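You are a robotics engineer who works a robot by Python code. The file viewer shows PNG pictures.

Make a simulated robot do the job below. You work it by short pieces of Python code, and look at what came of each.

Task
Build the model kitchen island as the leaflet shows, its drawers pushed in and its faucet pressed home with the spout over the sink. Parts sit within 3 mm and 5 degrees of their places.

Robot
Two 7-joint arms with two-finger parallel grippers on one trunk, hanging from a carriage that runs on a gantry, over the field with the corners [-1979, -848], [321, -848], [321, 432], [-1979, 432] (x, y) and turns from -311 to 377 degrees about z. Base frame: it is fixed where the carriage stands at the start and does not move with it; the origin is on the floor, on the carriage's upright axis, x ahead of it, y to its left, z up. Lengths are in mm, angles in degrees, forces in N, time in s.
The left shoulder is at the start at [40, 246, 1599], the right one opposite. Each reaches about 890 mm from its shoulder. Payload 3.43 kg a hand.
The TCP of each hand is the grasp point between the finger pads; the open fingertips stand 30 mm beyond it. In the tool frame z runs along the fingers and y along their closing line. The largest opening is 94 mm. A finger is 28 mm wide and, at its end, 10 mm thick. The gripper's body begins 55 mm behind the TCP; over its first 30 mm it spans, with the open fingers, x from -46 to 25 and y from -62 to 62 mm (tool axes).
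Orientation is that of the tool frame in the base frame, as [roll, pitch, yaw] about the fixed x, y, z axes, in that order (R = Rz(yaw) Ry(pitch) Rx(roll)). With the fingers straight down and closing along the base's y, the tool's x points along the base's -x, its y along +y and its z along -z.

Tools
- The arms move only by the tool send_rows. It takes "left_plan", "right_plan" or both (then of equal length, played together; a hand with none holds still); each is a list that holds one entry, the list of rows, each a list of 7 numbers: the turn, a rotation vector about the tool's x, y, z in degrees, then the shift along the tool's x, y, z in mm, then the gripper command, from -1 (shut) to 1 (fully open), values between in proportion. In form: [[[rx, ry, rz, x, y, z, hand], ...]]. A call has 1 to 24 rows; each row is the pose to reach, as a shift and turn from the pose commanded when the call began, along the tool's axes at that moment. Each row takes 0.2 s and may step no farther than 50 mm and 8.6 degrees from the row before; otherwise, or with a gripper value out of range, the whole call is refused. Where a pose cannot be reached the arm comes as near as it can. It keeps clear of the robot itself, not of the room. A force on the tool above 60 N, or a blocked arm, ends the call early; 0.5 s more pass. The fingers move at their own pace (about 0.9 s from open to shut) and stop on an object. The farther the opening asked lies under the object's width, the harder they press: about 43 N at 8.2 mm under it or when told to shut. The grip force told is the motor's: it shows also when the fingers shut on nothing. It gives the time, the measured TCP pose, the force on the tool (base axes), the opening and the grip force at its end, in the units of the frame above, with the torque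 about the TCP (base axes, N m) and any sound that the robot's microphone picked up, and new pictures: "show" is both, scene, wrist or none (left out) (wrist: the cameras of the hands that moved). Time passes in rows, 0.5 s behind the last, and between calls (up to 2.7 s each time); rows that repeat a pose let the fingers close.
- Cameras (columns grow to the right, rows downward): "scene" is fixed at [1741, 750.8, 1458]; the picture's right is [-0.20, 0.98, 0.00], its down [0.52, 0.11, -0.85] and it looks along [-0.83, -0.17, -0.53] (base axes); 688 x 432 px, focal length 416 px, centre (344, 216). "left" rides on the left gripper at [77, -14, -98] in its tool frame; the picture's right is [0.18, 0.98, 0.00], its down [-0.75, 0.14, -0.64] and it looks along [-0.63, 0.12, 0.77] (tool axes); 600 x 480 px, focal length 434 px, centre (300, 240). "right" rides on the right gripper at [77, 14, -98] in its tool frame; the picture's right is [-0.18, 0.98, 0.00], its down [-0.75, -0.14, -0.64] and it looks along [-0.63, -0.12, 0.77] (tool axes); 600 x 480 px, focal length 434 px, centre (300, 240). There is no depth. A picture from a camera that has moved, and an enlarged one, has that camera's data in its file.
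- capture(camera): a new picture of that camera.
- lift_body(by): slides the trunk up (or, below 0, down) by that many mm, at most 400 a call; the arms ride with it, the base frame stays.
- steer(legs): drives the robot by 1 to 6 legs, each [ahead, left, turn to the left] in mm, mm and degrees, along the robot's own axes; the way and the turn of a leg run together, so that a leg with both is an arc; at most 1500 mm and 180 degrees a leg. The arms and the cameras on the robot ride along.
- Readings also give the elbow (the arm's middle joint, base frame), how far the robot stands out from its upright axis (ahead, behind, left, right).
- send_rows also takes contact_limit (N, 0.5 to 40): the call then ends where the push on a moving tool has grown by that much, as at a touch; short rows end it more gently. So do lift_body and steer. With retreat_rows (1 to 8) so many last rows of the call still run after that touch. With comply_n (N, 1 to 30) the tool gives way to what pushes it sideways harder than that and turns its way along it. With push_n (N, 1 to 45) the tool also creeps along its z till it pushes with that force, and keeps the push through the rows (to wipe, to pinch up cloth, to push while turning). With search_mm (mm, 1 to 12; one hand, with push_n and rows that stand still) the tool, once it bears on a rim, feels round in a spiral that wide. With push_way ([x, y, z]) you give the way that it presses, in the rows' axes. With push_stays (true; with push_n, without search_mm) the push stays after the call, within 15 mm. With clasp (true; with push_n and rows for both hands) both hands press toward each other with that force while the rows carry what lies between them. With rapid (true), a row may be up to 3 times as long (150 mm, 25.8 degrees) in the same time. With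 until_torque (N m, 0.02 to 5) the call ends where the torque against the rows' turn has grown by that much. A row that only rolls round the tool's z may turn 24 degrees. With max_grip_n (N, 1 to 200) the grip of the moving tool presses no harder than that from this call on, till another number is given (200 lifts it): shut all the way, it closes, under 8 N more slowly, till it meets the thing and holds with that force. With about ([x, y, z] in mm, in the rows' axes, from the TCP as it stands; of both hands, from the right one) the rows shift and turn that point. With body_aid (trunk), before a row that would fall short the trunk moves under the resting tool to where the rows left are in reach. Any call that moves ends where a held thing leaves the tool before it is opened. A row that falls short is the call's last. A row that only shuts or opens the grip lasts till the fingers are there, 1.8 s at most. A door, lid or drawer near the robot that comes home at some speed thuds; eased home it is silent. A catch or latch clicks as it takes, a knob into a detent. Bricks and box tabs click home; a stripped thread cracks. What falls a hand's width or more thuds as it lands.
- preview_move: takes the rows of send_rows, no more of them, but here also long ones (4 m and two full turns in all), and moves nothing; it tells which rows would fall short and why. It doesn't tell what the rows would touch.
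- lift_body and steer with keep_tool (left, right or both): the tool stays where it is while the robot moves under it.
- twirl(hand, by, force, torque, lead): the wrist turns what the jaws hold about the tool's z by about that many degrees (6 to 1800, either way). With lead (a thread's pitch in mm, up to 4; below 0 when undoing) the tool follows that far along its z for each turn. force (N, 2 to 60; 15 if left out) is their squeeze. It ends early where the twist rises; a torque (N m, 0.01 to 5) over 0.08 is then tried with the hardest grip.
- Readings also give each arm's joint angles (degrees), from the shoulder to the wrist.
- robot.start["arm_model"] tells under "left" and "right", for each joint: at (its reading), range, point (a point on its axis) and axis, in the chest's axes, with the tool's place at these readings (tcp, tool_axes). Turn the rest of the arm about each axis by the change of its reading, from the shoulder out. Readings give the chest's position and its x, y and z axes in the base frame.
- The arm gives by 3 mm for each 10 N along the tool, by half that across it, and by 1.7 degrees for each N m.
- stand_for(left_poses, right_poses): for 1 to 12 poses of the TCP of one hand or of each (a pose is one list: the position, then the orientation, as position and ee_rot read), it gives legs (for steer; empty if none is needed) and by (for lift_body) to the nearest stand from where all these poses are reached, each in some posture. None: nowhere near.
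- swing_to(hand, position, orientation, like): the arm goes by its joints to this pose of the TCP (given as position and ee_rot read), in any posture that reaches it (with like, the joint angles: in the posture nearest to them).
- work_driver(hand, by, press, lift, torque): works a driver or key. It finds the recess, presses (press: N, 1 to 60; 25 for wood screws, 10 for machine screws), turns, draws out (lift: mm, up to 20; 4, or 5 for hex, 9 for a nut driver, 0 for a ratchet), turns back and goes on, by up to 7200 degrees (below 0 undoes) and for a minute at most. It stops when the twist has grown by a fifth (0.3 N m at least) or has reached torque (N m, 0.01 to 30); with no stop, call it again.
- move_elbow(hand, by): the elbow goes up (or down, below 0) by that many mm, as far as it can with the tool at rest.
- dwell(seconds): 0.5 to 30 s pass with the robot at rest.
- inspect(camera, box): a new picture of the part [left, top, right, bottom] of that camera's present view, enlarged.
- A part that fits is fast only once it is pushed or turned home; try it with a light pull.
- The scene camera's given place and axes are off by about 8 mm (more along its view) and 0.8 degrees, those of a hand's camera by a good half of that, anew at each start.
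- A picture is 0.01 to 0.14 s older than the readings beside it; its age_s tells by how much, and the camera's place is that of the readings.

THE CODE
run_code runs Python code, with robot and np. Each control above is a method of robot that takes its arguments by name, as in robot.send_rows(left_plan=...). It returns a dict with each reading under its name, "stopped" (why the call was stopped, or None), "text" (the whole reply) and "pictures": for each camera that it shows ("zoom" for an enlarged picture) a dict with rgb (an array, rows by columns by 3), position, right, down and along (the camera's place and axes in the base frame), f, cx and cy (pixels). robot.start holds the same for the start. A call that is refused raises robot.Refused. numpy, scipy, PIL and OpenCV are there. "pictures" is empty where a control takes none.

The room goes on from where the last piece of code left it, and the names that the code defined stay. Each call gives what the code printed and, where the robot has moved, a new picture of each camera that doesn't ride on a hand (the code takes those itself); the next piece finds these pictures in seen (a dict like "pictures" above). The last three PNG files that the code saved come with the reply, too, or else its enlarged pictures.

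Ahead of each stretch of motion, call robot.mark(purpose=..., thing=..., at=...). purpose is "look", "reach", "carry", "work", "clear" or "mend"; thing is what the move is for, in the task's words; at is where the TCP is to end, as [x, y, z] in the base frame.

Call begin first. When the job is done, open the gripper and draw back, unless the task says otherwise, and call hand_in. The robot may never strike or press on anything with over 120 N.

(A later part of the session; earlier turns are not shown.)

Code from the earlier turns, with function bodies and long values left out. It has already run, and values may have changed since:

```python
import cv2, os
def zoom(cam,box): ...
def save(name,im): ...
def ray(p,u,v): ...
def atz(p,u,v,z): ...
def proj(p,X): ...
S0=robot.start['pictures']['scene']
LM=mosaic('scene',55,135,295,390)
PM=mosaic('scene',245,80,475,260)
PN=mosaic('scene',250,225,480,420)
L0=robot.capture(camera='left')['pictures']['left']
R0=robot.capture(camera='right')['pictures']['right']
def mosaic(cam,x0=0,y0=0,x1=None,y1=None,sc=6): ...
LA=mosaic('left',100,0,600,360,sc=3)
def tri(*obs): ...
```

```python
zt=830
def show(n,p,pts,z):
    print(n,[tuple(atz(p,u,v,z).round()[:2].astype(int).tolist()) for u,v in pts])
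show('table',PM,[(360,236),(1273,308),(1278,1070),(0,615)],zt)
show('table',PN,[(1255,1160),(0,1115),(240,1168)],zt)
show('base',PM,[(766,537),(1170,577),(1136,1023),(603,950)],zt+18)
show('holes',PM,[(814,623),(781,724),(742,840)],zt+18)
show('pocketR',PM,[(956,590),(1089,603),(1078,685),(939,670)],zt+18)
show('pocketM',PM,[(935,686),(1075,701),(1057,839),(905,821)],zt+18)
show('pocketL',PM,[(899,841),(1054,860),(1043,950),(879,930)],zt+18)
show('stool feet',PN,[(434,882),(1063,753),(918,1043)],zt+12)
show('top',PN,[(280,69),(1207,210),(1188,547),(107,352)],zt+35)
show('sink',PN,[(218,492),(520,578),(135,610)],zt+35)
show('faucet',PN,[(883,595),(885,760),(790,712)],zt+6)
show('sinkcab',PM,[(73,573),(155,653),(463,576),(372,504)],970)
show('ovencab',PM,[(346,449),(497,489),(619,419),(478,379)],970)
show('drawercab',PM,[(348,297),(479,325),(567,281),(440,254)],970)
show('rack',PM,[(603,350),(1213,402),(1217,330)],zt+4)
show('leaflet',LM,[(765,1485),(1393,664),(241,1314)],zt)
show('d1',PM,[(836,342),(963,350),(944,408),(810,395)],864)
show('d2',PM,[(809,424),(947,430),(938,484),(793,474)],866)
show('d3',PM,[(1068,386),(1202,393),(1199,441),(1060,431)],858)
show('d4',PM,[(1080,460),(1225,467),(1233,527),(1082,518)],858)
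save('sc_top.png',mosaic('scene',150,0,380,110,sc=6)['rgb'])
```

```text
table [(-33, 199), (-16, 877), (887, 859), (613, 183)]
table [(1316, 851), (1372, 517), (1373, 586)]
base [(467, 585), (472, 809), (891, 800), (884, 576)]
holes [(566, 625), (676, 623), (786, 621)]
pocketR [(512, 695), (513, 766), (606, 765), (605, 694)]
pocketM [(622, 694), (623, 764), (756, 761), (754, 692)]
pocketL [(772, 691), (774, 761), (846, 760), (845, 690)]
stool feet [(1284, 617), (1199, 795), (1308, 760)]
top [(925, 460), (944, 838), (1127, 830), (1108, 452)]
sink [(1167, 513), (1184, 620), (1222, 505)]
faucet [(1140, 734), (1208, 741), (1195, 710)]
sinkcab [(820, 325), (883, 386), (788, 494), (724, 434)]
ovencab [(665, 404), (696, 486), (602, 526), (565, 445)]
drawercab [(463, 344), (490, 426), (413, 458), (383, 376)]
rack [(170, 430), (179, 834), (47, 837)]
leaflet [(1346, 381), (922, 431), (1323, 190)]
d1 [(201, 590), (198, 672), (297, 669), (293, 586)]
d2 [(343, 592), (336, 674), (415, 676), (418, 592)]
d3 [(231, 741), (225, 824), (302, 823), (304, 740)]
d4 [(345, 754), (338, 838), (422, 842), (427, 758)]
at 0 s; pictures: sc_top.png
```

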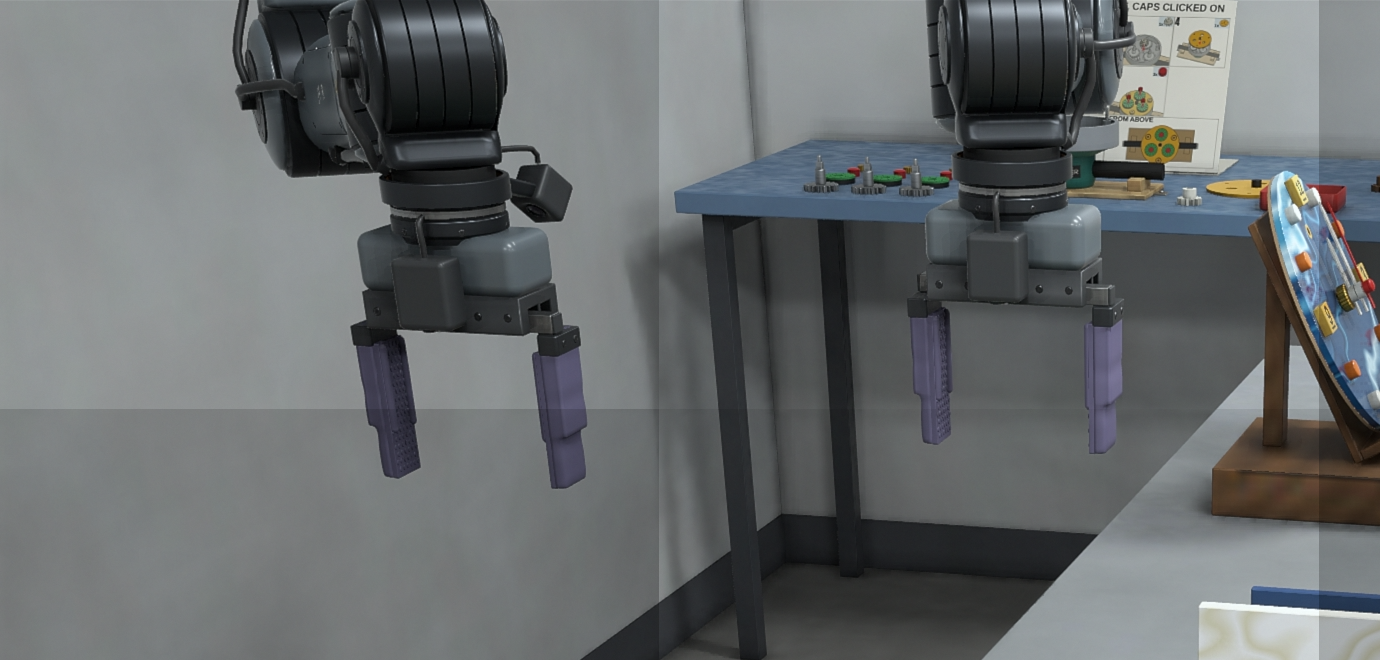

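```python
for name,pos in [('stoolA',[1284,600,930]),('stoolB',[1199,775,930]),('stoolC',[1308,740,930]),('base',[680,700,900]),('rack',[100,700,950])]:
    for hand in ('left','right'):
        for ori in ([180,0,180],[180,0,-90],[180,0,90],[180,0,0]):
            try:
                r=robot.stand_for(**{hand+'_poses':[pos+ori]})
                print(name,hand,ori,{k:v for k,v in r.items() if k in('legs','by')}, r['text'][:150] if ori==[180,0,180] else '')
            except Exception as e: print(name,hand,ori,e)
```

```text
stoolA left [180, 0, 180] {'legs': None, 'by': None} legs: None
by: None
stoolA left [180, 0, -90] {'legs': None, 'by': None} 
stoolA left [180, 0, 90] {'legs': None, 'by': None} 
stoolA left [180, 0, 0] {'legs': None, 'by': None} 
stoolA right [180, 0, 180] {'legs': None, 'by': None} legs: None
by: None
stoolA right [180, 0, -90] {'legs': None, 'by': None} 
stoolA right [180, 0, 90] {'legs': None, 'by': None} 
stoolA right [180, 0, 0] {'legs': None, 'by': None} 
stoolB left [180, 0, 180] {'legs': None, 'by': None} legs: None
by: None
stoolB left [180, 0, -90] {'legs': None, 'by': None} 
stoolB left [180, 0, 90] {'legs': None, 'by': None} 
stoolB left [180, 0, 0] {'legs': None, 'by': None} 
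stoolB right [180, 0, 180] {'legs': None, 'by': None} legs: None
by: None
stoolB right [180, 0, -90] {'legs': None, 'by': None} 
stoolB right [180, 0, 90] {'legs': None, 'by': None} 
stoolB right [180, 0, 0] {'legs': None, 'by': None} 
stoolC left [180, 0, 180] {'legs': None, 'by': None} legs: None
by: None
stoolC left [180, 0, -90] {'legs': None, 'by': None} 
stoolC left [180, 0, 90] {'legs': None, 'by': None} 
stoolC left [180, 0, 0] {'legs': None, 'by': None} 
stoolC right [180, 0, 180] {'legs': None, 'by': None} legs: None
by: None
stoolC right [180, 0, -90] {'legs': None, 'by': None} 
stoolC right [180, 0, 90] {'legs': None, 'by': None} 
stoolC right [180, 0, 0] {'legs': None, 'by': None} 
base left [180, 0, 180] {'legs': [[225.0, 150.0, 0.0]], 'by': -300.0} legs: [[225.0, 150.0, 0.0]]
by: -300.0
base left [180, 0, -90] {'legs': [[225.0, 150.0, 0.0]], 'by': -300.0} 
base left [180, 0, 90] {'legs': [[225.0, 150.0, 0.0]], 'by': -300.0} 
base left [180, 0, 0] {'legs': [[225.0, 150.0, 0.0]], 'by': -300.0} 
base right [180, 0, 180] {'legs': [[300.0, 428.9, 0.0], [0.0, 0.0, 30.0]], 'by': -300.0} legs: [[300.0, 428.9, 0.0], [0.0, 0.0, 30.0]]
by: -300.0
base right [180, 0, -90] {'legs': [[300.0, 428.9, 0.0], [0.0, 0.0, 30.0]], 'by': -300.0} 
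base right [180, 0, 90] {'legs': [[300.0, 428.9, 0.0], [0.0, 0.0, 30.0]], 'by': -300.0} 
base right [180, 0, 0] {'legs': [[300.0, 428.9, 0.0], [0.0, 0.0, 30.0]], 'by': -300.0} 
rack left [180, 0, 180] {'legs': [], 'by': -200.0} legs: []
by: -200.0
rack left [180, 0, -90] {'legs': [], 'by': -200.0} 
rack left [180, 0, 90] {'legs': [], 'by': -200.0} 
rack left [180, 0, 0] {'legs': [], 'by': -200.0} 
rack right [180, 0, 180] {'legs': [[-150.0, 429.0, 0.0], [0.0, 0.0, 15.0]], 'by': -300.0} legs: [[-150.0, 429.0, 0.0], [0.0, 0.0, 15.0]]
by: -300.0
rack right [180, 0, -90] {'legs': [[-150.0, 429.0, 0.0], [0.0, 0.0, 15.0]], 'by': -300.0} 
rack right [180, 0, 90] {'legs': [[-150.0, 429.0, 0.0], [0.0, 0.0, 15.0]], 'by': -300.0} 
rack right [180, 0, 0] {'legs': [[-150.0, 429.0, 0.0], [0.0, 0.0, 15.0]], 'by': -300.0}
at 0 s; pictures: scene
```

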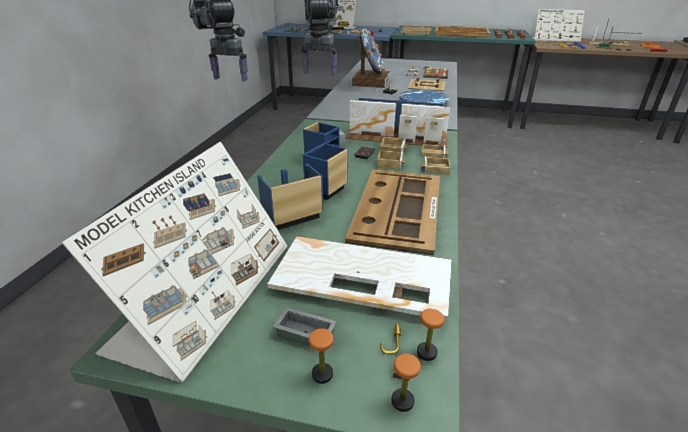

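```python
from scipy.spatial.transform import Rotation as Rot
def R_of(rpy): return Rot.from_euler('xyz',rpy,degrees=True).as_matrix()
def rpy_of(R): return Rot.from_matrix(R).as_euler('xyz',degrees=True)
def Rz(a): return Rot.from_euler('z',a,degrees=True).as_matrix()
def Ry(a): return Rot.from_euler('y',a,degrees=True).as_matrix()
def Rx(a): return Rot.from_euler('x',a,degrees=True).as_matrix()
RD=np.diag([-1.,1,-1])
def ori(az,tilt=0,roll=0):
    # fingers lean forward toward azimuth az by tilt from straight down; closing line horizontal; camera behind/below when roll=0
    return Rz(az)@Ry(-tilt)@RD@Rz(roll)
print(ori(0,45)[:,2],ori(0,45)[:,0])
def sf(hand,*poses):
    r=robot.stand_for(**{hand+'_poses':[list(map(float,p))+list(map(float,rpy_of(R))) for p,R in poses]})
    return r['legs'],r['by']
for name,pos in [('stoolA',[1284,600,920]),('stoolB',[1199,775,920]),('stoolC',[1308,740,920])]:
    for tilt in (20,30,45,60,90):
        print(name,tilt,sf('left',(pos,ori(18,tilt))),sf('right',(pos,ori(18,tilt))),sf('left',(pos,ori(18,tilt,180))))
for pos in ([-2400,0,900],[-800,-1400,900],[-800,1000,900],[-800,1300,900],[1000,0,900],[1100,700,900],[1150,600,900]):
    print(pos,sf('left',(pos,ori(0))))
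```

```text
[ 0.70710678  0.         -0.70710678] [-0.70710678  0.         -0.70710678]
stoolA 20 (None, None) (None, None) (None, None)
stoolA 30 ([[321.0, 428.9, 0.0], [0.0, 0.0, -60.0]], -400.0) ([[321.0, 428.9, 0.0], [0.0, 0.0, 90.0]], -400.0) ([[321.0, 428.9, 0.0], [0.0, 0.0, -60.0]], -400.0)
stoolA 45 ([[321.0, 428.9, 0.0], [0.0, 0.0, -60.0]], -400.0) ([[321.0, 428.9, 0.0], [0.0, 0.0, 90.0]], -400.0) ([[321.0, 428.9, 0.0], [0.0, 0.0, -60.0]], -400.0)
stoolA 60 ([[321.0, 428.9, 0.0], [0.0, 0.0, -60.0]], -400.0) ([[321.0, 428.9, 0.0], [0.0, 0.0, 90.0]], -400.0) ([[321.0, 428.9, 0.0], [0.0, 0.0, -60.0]], -400.0)
code9:18: UserWarning: Gimbal lock detected. Setting third angle to zero since it is not possible to uniquely determine all angles.
  print(name,tilt,sf('left',(pos,ori(18,tilt))),sf('right',(pos,ori(18,tilt))),sf('left',(pos,ori(18,tilt,180))))
stoolA 90 ([[321.0, 375.0, 0.0], [0.0, 0.0, -60.0]], -400.0) ([[321.0, 428.9, 0.0], [0.0, 0.0, 90.0]], -400.0) ([[321.0, 375.0, 0.0], [0.0, 0.0, -60.0]], -400.0)
stoolB 20 ([[321.0, 428.9, 0.0], [0.0, 0.0, -60.0]], -400.0) ([[321.0, 428.9, 0.0], [0.0, 0.0, 90.0]], -400.0) ([[321.0, 428.9, 0.0], [0.0, 0.0, -60.0]], -400.0)
stoolB 30 ([[321.0, 428.9, 0.0], [0.0, 0.0, -60.0]], -400.0) ([[321.0, 428.9, 0.0], [0.0, 0.0, 90.0]], -400.0) ([[321.0, 428.9, 0.0], [0.0, 0.0, -60.0]], -400.0)
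stoolB 45 ([[321.0, 428.9, 0.0], [0.0, 0.0, -60.0]], -400.0) ([[321.0, 428.9, 0.0], [0.0, 0.0, 90.0]], -400.0) ([[321.0, 428.9, 0.0], [0.0, 0.0, -60.0]], -400.0)
stoolB 60 ([[321.0, 428.9, 0.0], [0.0, 0.0, -60.0]], -400.0) ([[321.0, 428.9, 0.0], [0.0, 0.0, 90.0]], -400.0) ([[321.0, 428.9, 0.0], [0.0, 0.0, -60.0]], -400.0)
stoolB 90 ([[321.0, 428.9, 0.0], [0.0, 0.0, -60.0]], -400.0) ([[321.0, 428.9, 0.0], [0.0, 0.0, 90.0]], -400.0) ([[321.0, 428.9, 0.0], [0.0, 0.0, -60.0]], -400.0)
stoolC 20 (None, None) (None, None) (None, None)
stoolC 30 (None, None) (None, None) (None, None)
stoolC 45 ([[321.0, 428.9, 0.0], [0.0, 0.0, -60.0]], -400.0) (None, None) ([[321.0, 428.9, 0.0], [0.0, 0.0, -60.0]], -400.0)
stoolC 60 ([[321.0, 428.9, 0.0], [0.0, 0.0, -60.0]], -400.0) ([[321.0, 428.9, 0.0], [0.0, 0.0, 90.0]], -400.0) ([[321.0, 428.9, 0.0], [0.0, 0.0, -60.0]], -400.0)
stoolC 90 ([[321.0, 428.9, 0.0], [0.0, 0.0, -60.0]], -400.0) ([[321.0, 428.9, 0.0], [0.0, 0.0, 90.0]], -400.0) ([[321.0, 428.9, 0.0], [0.0, 0.0, -60.0]], -400.0)
[-2400, 0, 900] (None, None)
[-800, -1400, 900] ([[-825.0, -844.7, 0.0], [0.0, 0.0, -90.0]], -500.0)
[-800, 1000, 900] ([[-450.0, 429.0, 0.0]], -300.0)
[-800, 1300, 900] ([[-975.0, 429.0, 0.0]], -500.0)
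[1000, 0, 900] ([[321.0, -150.0, 0.0], [0.0, 0.0, -30.0]], -300.0)
[1100, 700, 900] ([[321.0, 428.9, 0.0], [0.0, 0.0, -60.0]], -400.0)
[1150, 600, 900] ([[321.0, 428.9, 0.0], [0.0, 0.0, -60.0]], -400.0)
at 0 s; pictures: scene
```

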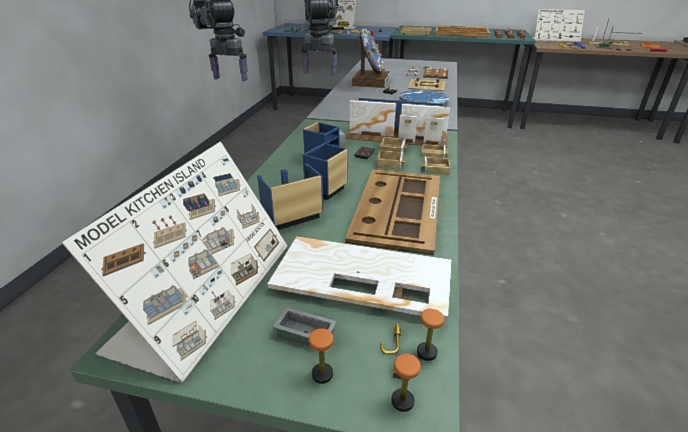

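```python
import warnings; warnings.filterwarnings('ignore')
r=robot.capture(camera='left');print(r.keys());print(r['text'])
r=robot.preview_move(left_plan=[[[0,0,0,0,0,50,1]]]);print(r.keys(),r['text'])
AM=robot.start['arm_model']
def fk(hand,q,full=False):
    m=AM[hand];R=np.eye(3);t=np.zeros(3);pts=[];axs=[]
    for i in range(7):
        a=np.array(m['axis'][i]);a=a/np.linalg.norm(a);p=np.array(m['point'][i])
        pts.append(R@p+t);axs.append(R@a)
        th=np.radians(q[i]-m['at'][i]);K=np.array([[0,-a[2],a[1]],[a[2],0,-a[0]],[-a[1],a[0],0]])
        Ri=np.eye(3)+np.sin(th)*K+(1-np.cos(th))*K@K
        t=R@(p-Ri@p)+t;R=R@Ri
    P=R@np.array(m['tcp'])+t;Rt=R@np.array(m['tool_axes']).T
    return (P,Rt,np.array(pts),np.array(axs)) if full else (P,Rt)
for h in('left','right'):
    P,Rt,pts,axs=fk(h,[0]*7,True);print(h,P.round(),Rt.round(2),pts.round(),axs.round(2),sep='\n')
```

```text
dict_keys(['stopped', 'text', 'taken', 'pictures'])
taken
dict_keys(['stopped', 'text', 'every row is in reach', 'pictures']) every row is in reach
left
[  40.  246. -890.]
[[-1. -0.  0.]
 [-0.  1.  0.]
 [-0.  0. -1.]]
[[  40.  173.    0.]
 [  40.  246.    0.]
 [  40.  246. -102.]
 [  71.  246. -339.]
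 [  40.  246. -622.]
 [  40.  246. -700.]
 [  40.  246. -755.]]
[[ 0. -1.  0.]
 [ 1.  0. -0.]
 [ 0.  0.  1.]
 [-0. -1.  0.]
 [ 1. -0. -0.]
 [ 0. -1. -0.]
 [-0. -0.  1.]]
right
[  40. -246. -890.]
[[-1. -0. -0.]
 [-0.  1.  0.]
 [ 0.  0. -1.]]
[[  40. -173.    0.]
 [  40. -246.    0.]
 [  40. -246. -102.]
 [  71. -246. -339.]
 [  40. -246. -622.]
 [  40. -246. -700.]
 [  40. -246. -755.]]
[[ 0. -1.  0.]
 [-1.  0.  0.]
 [ 0.  0. -1.]
 [-0. -1. -0.]
 [-1.  0. -0.]
 [-0. -1. -0.]
 [-0.  0. -1.]]
at 0 s; pictures: scene
```

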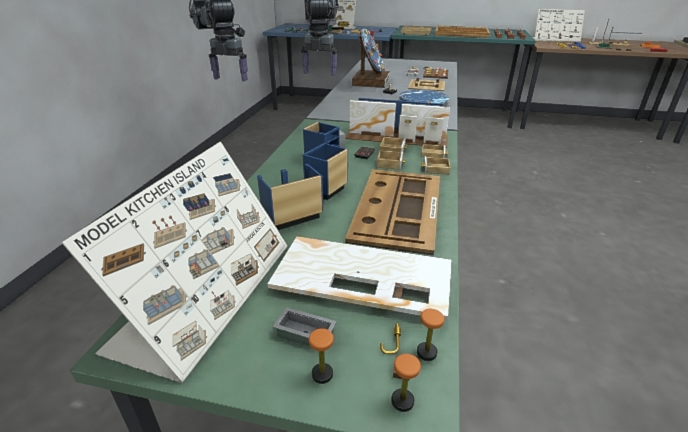

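```python
LIM=np.array(AM['left']['range'])
def ik(hand,P,R,q0,iters=60,qpref=None,w=0.0):
    q=np.array(q0,float)
    for it in range(iters):
        p,r,pts,axs=fk(hand,q,True)
        e=np.r_[P-p,200*Rot.from_matrix(R@r.T).as_rotvec()]
        if np.linalg.norm(e)<0.3 and (w==0 or it>15):break
        J=np.r_[np.cross(axs,p-pts).T,200*axs.T]
        act=np.ones(7)
        for k in range(2):
            Ja=J*act
            Jp=Ja.T@np.linalg.inv(Ja@Ja.T+25*np.eye(6))
            dq=Jp@e
            if w: dq+=act*((np.eye(7)-Jp@Ja)@(w*np.radians(qpref-q)))
            dq=np.degrees(dq);s=np.abs(dq).max()
            if s>20:dq*=20/s
            bad=((q+dq<LIM[:,0])|(q+dq>LIM[:,1]))&(act>0)
            if not bad.any():break
            if k==0:act[bad&((q<=LIM[:,0]+1e-6)|(q>=LIM[:,1]-1e-6))]=0
        q=np.clip(q+dq,LIM[:,0],LIM[:,1])
    p,r=fk(hand,q);err=np.linalg.norm(np.r_[P-p,200*Rot.from_matrix(R@r.T).as_rotvec()])
    return q,err
def to_chest(st,P,R):
    Rc=Rz(st[3]);return Rc.T@(np.array(P,float)-np.array(st[:3])),Rc.T@R
def from_chest(st,p): return (Rz(st[3])@np.array(p).T).T+np.array(st[:3])
rng=np.random.default_rng(0)
def margin(q): return np.minimum(q-LIM[:,0],LIM[:,1]-q).min()
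def sols(hand,st,P,R,n=14):
    p,r=to_chest(st,P,R);out=[]
    for i in range(n):
        q0=LIM[:,0]+(LIM[:,1]-LIM[:,0])*(0.15+0.7*rng.random(7))
        q,e=ik(hand,p,r,q0,40)
        if e<1:
            el=from_chest(st,fk(hand,q,True)[2][3]);out.append((margin(q),q,el))
    out.sort(key=lambda t:-t[0]);return out
def best(hand,st,P,R,n=14):
    s=sols(hand,st,P,R,n)
    return None if not s else (round(s[0][0]),s[0][1].round().astype(int).tolist(),s[0][2].round().astype(int).tolist())
for zz in (925,935,945,955): print(zz,atz(PN,427,672,zz).round(),atz(PN,1095,550,zz).round(),atz(PN,945,832,zz).round())
print([atz(LA,u,v,830).round() for u,v in[(62,0),(120,880)]],[atz(R0,u,v,830).round() for u,v in[(465,0),(455,290)]])
for st in ([321,432,1300,-60],[321,432,1350,-60],[321,432,1250,-60]):
    print(st)
    for tilt in (45,55):
        print(tilt,'C',best('left',st,[1305,745,930],ori(15,tilt,180)))
        for az in (-45,0,45,90):
            print('  h1',az,best('left',st,[566,605,935],ori(az,tilt,180)))
```

```text
925 [1280.  616.  925.] [1196.  795.  925.] [1304.  760.  925.]
935 [1288.  619.  935.] [1206.  794.  935.] [1312.  760.  935.]
945 [1297.  621.  945.] [1216.  793.  945.] [1321.  760.  945.]
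955 [1306.  624.  955.] [1226.  793.  955.] [1329.  759.  955.]
[array([266., 165., 830.]), array([624., 163., 830.])] [array([416., 163., 830.]), array([767., 169., 830.])]
[321, 432, 1300, -60]
45 C (28, [50, 81, -113, 30, -12, 8, -29], [867, 639, 1239])
  h1 -45 (7, [90, 130, 132, 137, 77, 12, -157], [650, 846, 1278])
  h1 0 None
  h1 45 None
  h1 90 None
55 C (37, [16, 84, -72, 39, -7, -8, -36], [857, 664, 1241])
  h1 -45 None
  h1 0 None
  h1 45 None
  h1 90 None
[321, 432, 1350, -60]
45 C None
  h1 -45 (11, [96, 134, 135, 129, 73, 7, -153], [630, 848, 1300])
  h1 0 None
  h1 45 None
  h1 90 (2, [60, 40, -132, 141, -82, -18, 167], [841, 422, 1195])
55 C (16, [31, 52, 104, 18, 6, -16, 131], [845, 588, 1187])
  h1 -45 (1, [106, 135, 125, 121, 83, 15, -149], [626, 841, 1262])
  h1 0 None
  h1 45 None
  h1 90 (4, [62, 35, -134, 135, -80, -5, 165], [830, 396, 1194])
[321, 432, 1250, -60]
45 C (37, [33, 90, -78, 39, -22, 3, -44], [859, 670, 1227])
  h1 -45 None
  h1 0 None
  h1 45 None
  h1 90 None
55 C (47, [-19, 94, -43, 49, -8, -8, -29], [860, 670, 1246])
  h1 -45 None
  h1 0 None
  h1 45 None
  h1 90 None
at 0 s; pictures: none, as the robot has not moved
```

```python
ST=dict(robot.start)
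def upd(r,quiet=False):
    global ST
    for k,v in r.items():
        if k not in('pictures',): ST[k]=v
    if not quiet:
        ks=[k for k in r if k not in('pictures','text','chest axes','stands out','trunk travel left (down, up)')]
        print({k:r[k] for k in ks})
    return r
def pose(hand): return np.array(ST[hand+'_position'],float),R_of(ST[hand+'_ee_rot'])
V={}
def view(name,cam='left',sc=2,box=None,sv=True):
    b=box or ([0,0,600,360] if cam!='scene' else [0,0,688,432])
    p=mosaic(cam,*b,sc=sc);p['cam']=cam;p['name']=name
    if cam!='scene': p['tool']=pose(cam)
    V[name]=p
    if sv: save(name+'.png',p['rgb'])
    return p
LA['cam']='left';LA['tool']=pose('left');V['LA']=LA
for n,p in(('PM',PM),('PN',PN)): p['cam']='scene';V[n]=p
view('R0','right',3,sv=False)
robot.mark(purpose='reach',thing='stool',at=[1200,790,1000])
r=upd(robot.steer(legs=[[320,427,0]]))
print(r['text'])
view('L1','left',3);view('R1','right',3)
```

```text
{'stopped': None, 'clock': 3.1, 'left_position': [557.7, 737.6, 1131.8], 'left_ee_rot': [180.0, 0.1, -179.7], 'left_contact_force': [-0.3, -0.5, 0.7], 'left_ft_torque': [-0.01, -0.03, 0.0], 'left_gripper_width': 94.0, 'left_grip_force': 0.0, 'left_joint angles': [-31.8, -2.0, 8.4, 131.1, 16.3, -99.7, -24.3], 'left_elbow': [206.0, 668.2, 1294.6], 'right_position': [710.7, 458.0, 1131.8], 'right_ee_rot': [179.9, 0.0, -179.7], 'right_contact_force': [1.1, 0.2, 0.3], 'right_ft_torque': [0.02, 0.0, -0.01], 'right_gripper_width': 93.8, 'right_grip_force': 0.1, 'right_joint angles': [7.6, -5.9, -37.7, 93.5, -0.1, -103.2, 38.2], 'right_elbow': [430.5, 233.3, 1269.2], 'robot x, y, heading': [319.8, 425.2, 0.5], 'chest position': [320.8, 425.6, 1598.9]}
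clock: 3.1
left_position: [557.7, 737.6, 1131.8]
left_ee_rot: [180.0, 0.1, -179.7]
left_contact_force: [-0.3, -0.5, 0.7]
left_ft_torque: [-0.01, -0.03, 0.0]
left_gripper_width: 94.0
left_grip_force: 0.0
left_joint angles: [-31.8, -2.0, 8.4, 131.1, 16.3, -99.7, -24.3]
left_elbow: [206.0, 668.2, 1294.6]
right_position: [710.7, 458.0, 1131.8]
right_ee_rot: [179.9, 0.0, -179.7]
right_contact_force: [1.1, 0.2, 0.3]
right_ft_torque: [0.02, 0.0, -0.01]
right_gripper_width: 93.8
right_grip_force: 0.1
right_joint angles: [7.6, -5.9, -37.7, 93.5, -0.1, -103.2, 38.2]
right_elbow: [430.5, 233.3, 1269.2]
trunk travel left (down, up): [-752.0, 29.0]
robot x, y, heading: [319.8, 425.2, 0.5]
stands out: [445.0, 181.0, 372.0, 309.0]
chest position: [320.8, 425.6, 1598.9]
chest axes: [[1.0, 0.0047, -0.0002], [-0.0047, 1.0, -0.0002], [0.0002, 0.0002, 1.0]]
at 3 s; pictures: scene, L1.png, R1.png
```

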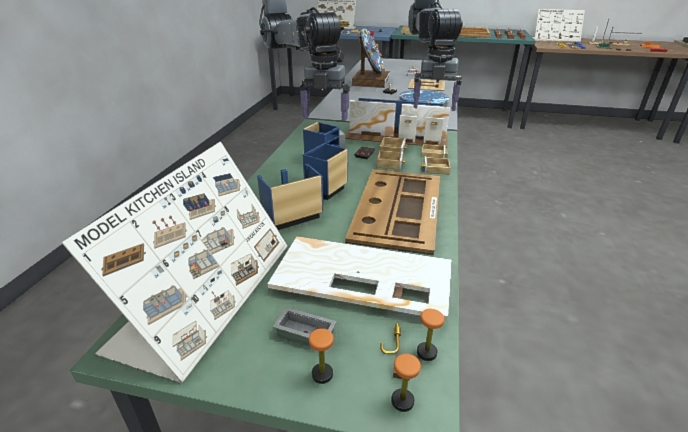

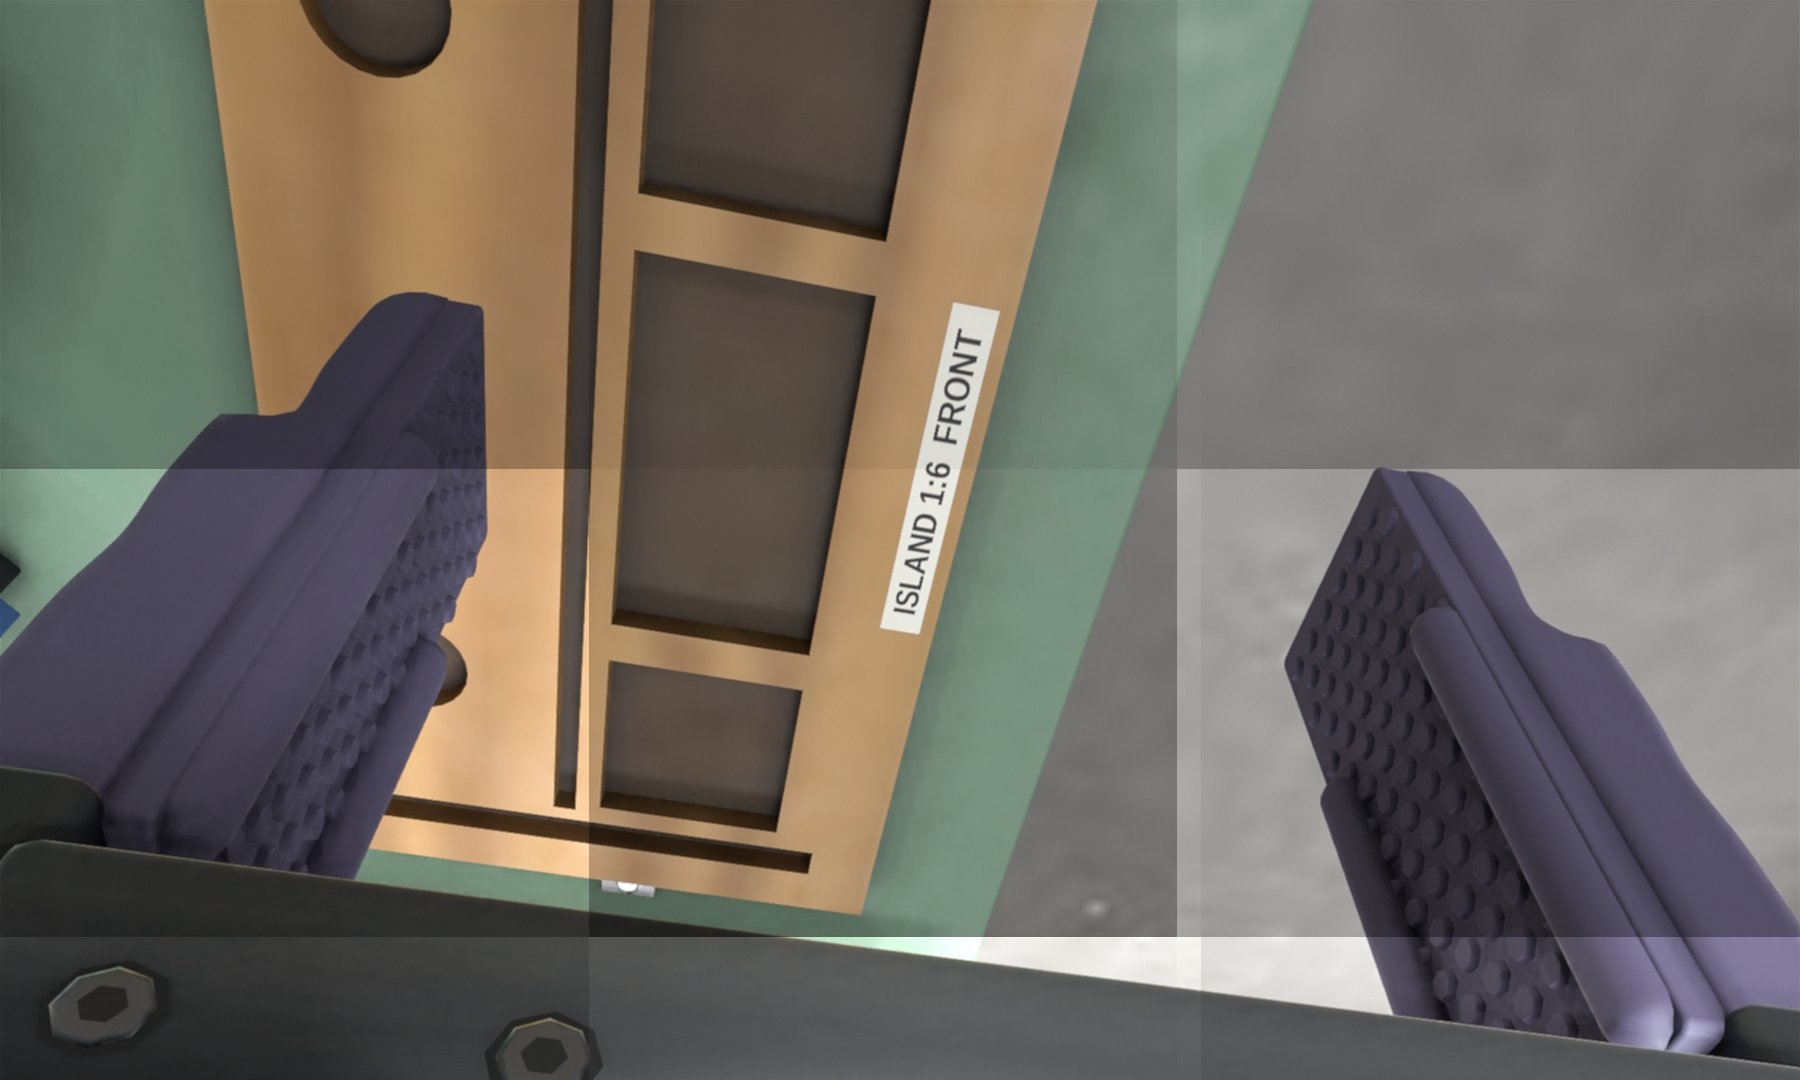

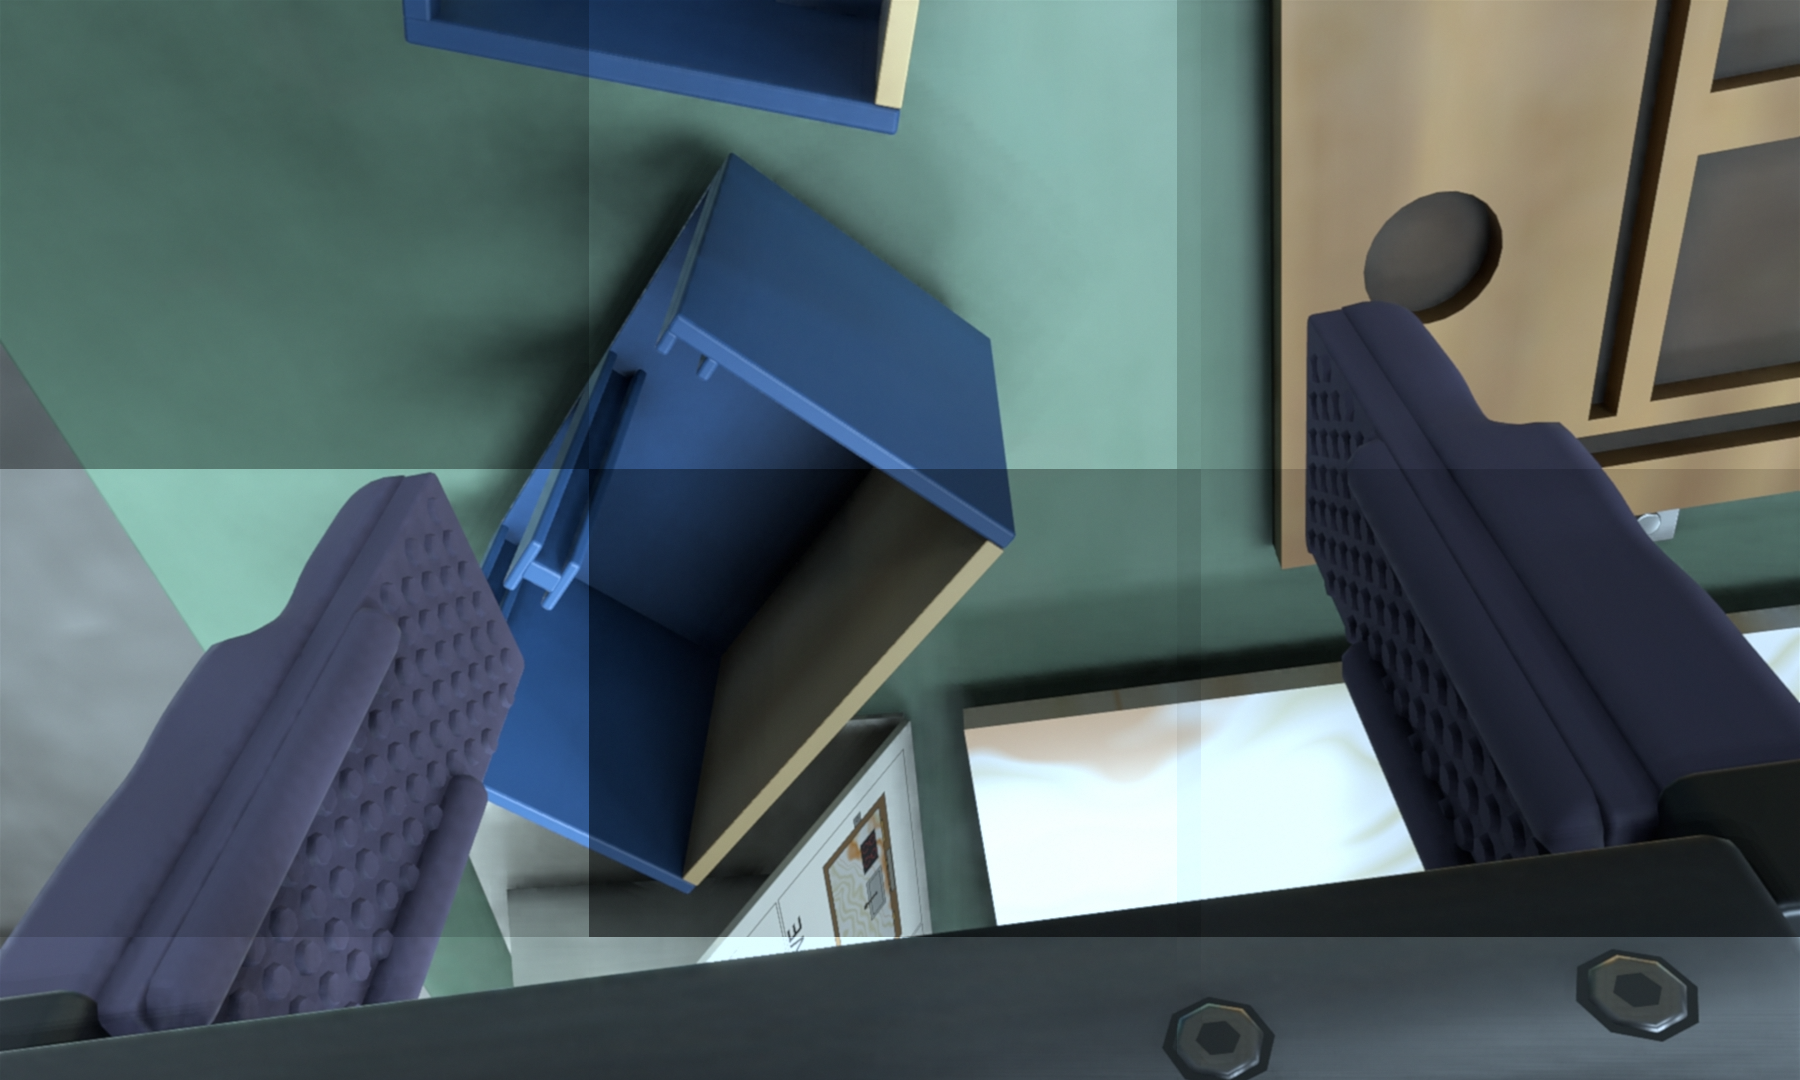

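```python
def mosaic(cam,x0=0,y0=0,x1=None,y1=None,sc=6):
    base=robot.capture(camera=cam)['pictures'][cam]
    H,W=base['rgb'].shape[:2]
    x1=x1 or W;y1=y1 or H
    tw,th=int(W/sc),int(H/sc)
    sh=(int((y1-y0)*sc),int((x1-x0)*sc))
    out=np.zeros(sh+(3,),np.float32);have=np.zeros(sh,bool)
    P=dict(base);P['f']=base['f']*sc;P['cx']=(base['cx']-x0)*sc;P['cy']=(base['cy']-y0)*sc
    ref=cv2.resize(base['rgb'][y0:y1,x0:x1],sh[::-1],interpolation=cv2.INTER_LINEAR).astype(np.float32)
    def starts(a,b,t,M):
        n=max(1,int(np.ceil((b-a-4)/(t-4))));return [int(min(max(0,round(s)),M-t)) for s in (np.linspace(a,b-t,n) if n>1 else [a])]
    tiles=[]
    for yy in starts(y0,y1,th,H):
        for xx in starts(x0,x1,tw,W):
            z=zoom(cam,[xx,yy,xx+tw,yy+th])
            Kz=np.array([[z['f'],0,z['cx']],[0,z['f'],z['cy']],[0,0,1]]);Kp=np.array([[P['f'],0,P['cx']],[0,P['f'],P['cy']],[0,0,1]])
            Mz=np.array([z['right'],z['down'],z['along']]).T;Mp=np.array([P['right'],P['down'],P['along']]).T
            T=np.array([[1,0,-.5],[0,1,-.5],[0,0,1]])
            Hm=T@Kp@np.linalg.inv(Mp)@Mz@np.linalg.inv(Kz)@np.linalg.inv(T)
            w=cv2.warpPerspective(z['rgb'],Hm,sh[::-1],flags=cv2.INTER_CUBIC,borderMode=cv2.BORDER_REPLICATE).astype(np.float32)
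            m=cv2.warpPerspective(np.ones(z['rgb'].shape[:2],np.uint8),Hm,sh[::-1],flags=cv2.INTER_NEAREST)>0
            ov=m&have
            if ov.sum()>200:
                ok=ov&(w.max(2)<245)&(out.max(2)<245)&(w.min(2)>12)
                if ok.sum()>100: w=w*(out[ok].mean(0)/w[ok].mean(0))
            out[m&~have]=w[m&~have];have|=m
    g=min(2.5,235/np.percentile(out.max(2),99.5))
    P['rgb']=np.clip(out*g,0,255).astype(np.uint8);P['base']=base['rgb']
    return P
MOUNT0={}
for n in ('LA','L1','R0','R1'):
    p=V[n];t,R=p['tool'];M=np.array([p['right'],p['down'],p['along']]).T
    print(n,(R.T@(p['position']-t)).round(2),Rot.from_matrix(R.T@M).as_rotvec(degrees=True).round(2))
print(V['L1']['position'],V['R1']['position'])
c=robot.capture(camera='left')['pictures']['left'];print(c['position'],c['along'],V['L1']['along'])
```

```text
LA [ 77.1 -12.7 -99. ] [-33.15 -27.63  75.92]
L1 [ 75.91 -14.9  -99.23] [-33.06 -27.54  75.96]
R0 [ 76.8  15.1 -97.4] [-29.01 -34.97  96.05]
R1 [ 76.12  15.37 -96.97] [-28.86 -35.03  96.01]
[ 481.7  722.3 1230.9] [ 634.5  472.8 1228.8]
[ 481.7  722.3 1230.9] [ 0.6298  0.12   -0.7674] [ 0.6298  0.12   -0.7674]
at 3 s; pictures: none, as the robot has not moved
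```

```python
from scipy.optimize import least_squares
OBS={}  # name -> {view:(u,v)}
def add(view,**kw):
    for k,uv in kw.items(): OBS.setdefault(k,{})[view]=uv
# board points: name b_<xkey>_<ykey>
add('L1',b_R1_pb=(639,192),b_R1_pf=(886,241),b_M0_pb=(635,250),b_M0_pf=(876,296),b_M1_pb=(612,624),b_M1_pf=(809,655),b_L0_pb=(609,660),b_L0_pf=(802,691),b_L1_pb=(601,806),b_L1_pf=(777,832),b_S1_sb=(554,806),b_S1_sf=(575,808),b_EL0_ef=(812,853),b_EL1_ef=(808,873),b_B1_bf=(861,914),b_T0_tb=(954,302),b_T0_tf=(1000,311),b_T1_tb=(880,628),b_T1_tf=(919,634))
add('PM',b_B0_bb=(766,537),b_B0_bf=(1170,577),b_B1_bf=(1136,1023),b_B1_bb=(603,950),b_R0_pb=(956,590),b_R0_pf=(1089,603),b_R1_pf=(1078,685),b_R1_pb=(939,670),b_M0_pb=(935,686),b_M0_pf=(1075,701),b_M1_pf=(1057,839),b_M1_pb=(905,821),b_L0_pb=(899,841),b_L0_pf=(1054,860),b_L1_pf=(1043,950),b_L1_pb=(879,930),b_S0_sb=(925,584),b_S0_sf=(940,585),b_S1_sb=(836,928),b_S1_sf=(855,930),b_ER0_eb=(786,554),b_ER0_ef=(1120,589),b_ER1_ef=(1119,598),b_ER1_eb=(782,563),b_EL0_eb=(652,913),b_EL0_ef=(1079,968),b_EL1_ef=(1077,984),b_EL1_eb=(646,928),b_T0_tb=(1122,703),b_T0_tf=(1150,706),b_T1_tf=(1140,830),b_T1_tb=(1110,826))
add('R1',b_B1_bb=(1283,568),b_S1_sb=(1589,419),b_S1_sf=(1616,415),b_M1_pb=(1711,92),b_L0_pb=(1698,155),b_L1_pb=(1651,401),sc_fl=(679,315),sc_bl=(1015,539),sc_br=(690,893),top_a=(964,730),oc_a=(405,41),oc_b=(896,134))
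add('PM',sc_fl=(372,503),sc_bl=(464,576),sc_br=(151,654),top_a=(310,939),oc_a=(346,449),oc_b=(497,489),ck_a=(701,399),ck_b=(781,410),ck_c=(653,449),dc_a=(440,254),dc_b=(567,281),ov_a=(601,325),d2_a=(809,424),d1_a=(810,395))
add('LA',ck_a=(1157,302),ck_b=(1308,362),ck_c=(1007,527),dc_a=(626,762),dc_b=(897,880),ov_a=(979,326),d2_a=(1308,572),d1_a=(1368,435))
add('PN',top_a=(280,69))
CAL={'left':np.zeros(6),'right':np.zeros(6),'scene':np.zeros(6)};NOISE={}
def corr(p,cal=None,nz=None):
    cal=CAL[p['cam']] if cal is None else cal
    if nz is None: nz=NOISE.get(p.get('name'),np.zeros(6))
    M=np.array([p['right'],p['down'],p['along']]).T
    U,_,Vt=np.linalg.svd(M);M=U@Vt
    d=cal+nz
    q=dict(p);M2=M@Rot.from_rotvec(np.radians(d[3:])).as_matrix()
    q['position']=np.array(p['position'])+M@d[:3];q['right'],q['down'],q['along']=M2.T
    return q
for n in V: V[n]['name']=n
BP={'x0':680.,'y0':680.,'z':848.,'yaw':0.}
PTS={}
def bpt(name,B):
    _,kx,ky=name.split('_');a=np.radians(B['yaw'])
    x,y=B['x_'+kx]-680,B['y_'+ky]-680
    return np.array([680+x*np.cos(a)-y*np.sin(a),680+x*np.sin(a)+y*np.cos(a),B['z']])
def runBA(verbose=True,extra=None):
    global BP
    for n,o in OBS.items():
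        if n.startswith('b_'):
            _,kx,ky=n.split('_');v=list(o)[0];X=atz(corr(V[v]),*o[v],848)
            BP.setdefault('x_'+kx,X[0]);BP.setdefault('y_'+ky,X[1])
        elif len(o)>1 and n not in PTS: PTS[n]=tri(*[(corr(V[v]),*uv) for v,uv in o.items()])[0]
    bk=[k for k in BP if k not in('x0','y0')];pk=[n for n,o in OBS.items() if not n.startswith('b_') and len(o)>1]
    vk=sorted({v for o in OBS.values() for v in o if V[v]['cam']!='scene'})
    x0=np.r_[CAL['left'],CAL['right'],CAL['scene'],[BP[k] for k in bk],np.ravel([PTS[n] for n in pk]),np.ravel([NOISE.get(v,np.zeros(6)) for v in vk])]
    def unpack(x):
        cal={'left':x[:6],'right':x[6:12],'scene':x[12:18]};i=18
        B=dict(zip(bk,x[i:i+len(bk)]));i+=len(bk)
        P=dict(zip(pk,x[i:i+3*len(pk)].reshape(-1,3)));i+=3*len(pk)
        N=dict(zip(vk,x[i:].reshape(-1,6)));return cal,B,P,N
    byv={}
    for n,o in OBS.items():
        if n.startswith('b_') or n in pk:
            for v,uv in o.items(): byv.setdefault(v,[]).append((n,uv))
    def res(x,rep=False):
        cal,B,P,N=unpack(x);out=[]
        for v,l in byv.items():
            c=corr(V[v],cal[V[v]['cam']],N.get(v,np.zeros(6)))
            X=np.array([bpt(n,B) if n.startswith('b_') else P[n] for n,_ in l])
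            e=proj(c,X)-np.array([uv for _,uv in l]);out.append(e.ravel()/1.2)
            if rep:
                ee=np.linalg.norm(e,axis=1);print(v,len(l),'rms %.1f'%np.sqrt((ee**2).mean()),[(l[i][0],e[i].round(1).tolist()) for i in np.where(ee>3)[0]],N.get(v,np.zeros(1)).round(2))
        for h in('left','right'): out.append(cal[h]/np.r_[[3]*3,[.35]*3])
        out.append(cal['scene']/np.r_[6,6,12,[.7]*3])
        for v in vk: out.append(N[v]/np.r_[[.6]*3,[.07]*3])
        if extra: out.append(extra(cal,B,P,N))
        return np.concatenate(out)
    s=least_squares(res,x0,loss='soft_l1',f_scale=2.)
    cal,B,P,N=unpack(s.x);CAL.update(cal);BP.update(B);PTS.update(P);NOISE.update(N)
    if verbose:
        res(s.x,True);cov=np.linalg.inv(s.jac.T@s.jac);sd=np.sqrt(np.diag(cov))
        for i,h in enumerate(CAL):print(h,CAL[h].round(2),'+-',sd[6*i:6*i+6].round(2))
        print({k:round(float(BP[k]),1) for k in sorted(bk)},'sd z',sd[18+bk.index('z')].round(2))
runBA()
print({k:v.round(1).tolist() for k,v in PTS.items()})
```

```text
L1 19 rms 0.5 [] [-0.05 -0.03  0.04 -0.   -0.01 -0.01]
PM 46 rms 0.9 [('sc_fl', [3.8, 0.6])] [0.]
R1 12 rms 0.5 [] [ 0.07  0.01 -0.09  0.01 -0.01  0.  ]
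PN 1 rms 0.1 [] [0.]
LA 8 rms 0.2 [] [ 0.01 -0.02  0.04  0.   -0.    0.  ]
left [-1.14 -1.43  2.07 -0.02 -0.22 -0.39] +- [2.44 2.46 2.39 0.19 0.16 0.19]
right [ 1.71  0.26 -2.34  0.14 -0.13  0.1 ] +- [2.35 2.37 2.33 0.21 0.22 0.22]
scene [-3.56 -1.22 -9.66  0.05 -0.96 -0.81] +- [4.25 3.47 6.05 0.11 0.16 0.12]
{'x_B0': 478.9, 'x_B1': 897.4, 'x_EL0': 864.8, 'x_EL1': 876.7, 'x_ER0': 499.0, 'x_ER1': 510.5, 'x_L0': 781.5, 'x_L1': 855.4, 'x_M0': 630.9, 'x_M1': 764.9, 'x_R0': 521.0, 'x_R1': 614.4, 'x_S0': 517.6, 'x_S1': 858.4, 'x_T0': 628.2, 'x_T1': 748.0, 'y_bb': 557.5, 'y_bf': 781.2, 'y_eb': 571.9, 'y_ef': 755.6, 'y_pb': 669.7, 'y_pf': 739.7, 'y_sb': 651.7, 'y_sf': 659.8, 'y_tb': 762.5, 'y_tf': 776.4, 'yaw': 0.1, 'z': 856.4} sd z 2.94
{'sc_fl': [730.3, 410.3, 973.3], 'sc_bl': [795.4, 471.3, 974.0], 'sc_br': [896.4, 364.2, 974.4], 'top_a': [937.6, 441.4, 870.4], 'oc_a': [672.4, 376.8, 973.2], 'oc_b': [703.6, 460.8, 974.4], 'ck_a': [282.4, 481.7, 853.5], 'ck_b': [290.8, 534.5, 854.5], 'ck_c': [364.1, 468.2, 852.5], 'dc_a': [386.8, 342.4, 972.7], 'dc_b': [415.4, 426.7, 973.2], 'ov_a': [283.3, 416.7, 897.6], 'd2_a': [350.7, 561.0, 872.4], 'd1_a': [303.0, 553.8, 871.1]}
at 3 s; pictures: none, as the robot has not moved
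```

```python
def cam_in_tool(p):
    c=corr(p,nz=np.zeros(6));t,R=p['tool'];h=p['cam']
    M=R.T@np.array([c['right'],c['down'],c['along']]).T
    q=dict(p);q['right'],q['down'],q['along']=M.T
    q['position']=np.array([77,-14 if h=='left' else 14,-98.])+M@CAL[h][:3]
    return q
def hit(p,u,v,n,d):
    r=ray(p,u,v);o=np.array(p['position']);n=np.array(n,float);return o+r*(d-n@o)/(n@r)
q=cam_in_tool(V['L1'])
print([hit(q,*uv,[0,1,0],y).round(1) for uv,y in[((484,306),-47),((488,535),-47),((1380,466),47),((1283,664),47)]])
q=cam_in_tool(V['R1'])
print([hit(q,*uv,[0,1,0],y).round(1) for uv,y in[((434,471),-47),((526,665),-47),((1308,314),47),((1308,548),47)]])
a=view('tmp','left',6,[100,80,200,200],sv=False)['rgb'];b=view('tmp','left',6,[410,140,510,260],sv=False)['rgb']
save('fing.png',np.hstack([a,b]))
view('S1','scene',6,[250,0,480,130]);
```

```text
[array([ 18.6, -47. ,  29.2]), array([ -8.3, -47. ,  29.4]), array([18.9, 47. , 29.2]), array([-8.6, 47. , 29.8])]
[array([ 19.1, -47. ,  25.3]), array([ -7.8, -47. ,  25.5]), array([16.8, 47. , 31.1]), array([-11.5,  47. ,  30. ])]
at 3 s; pictures: fing.png, S1.png
```

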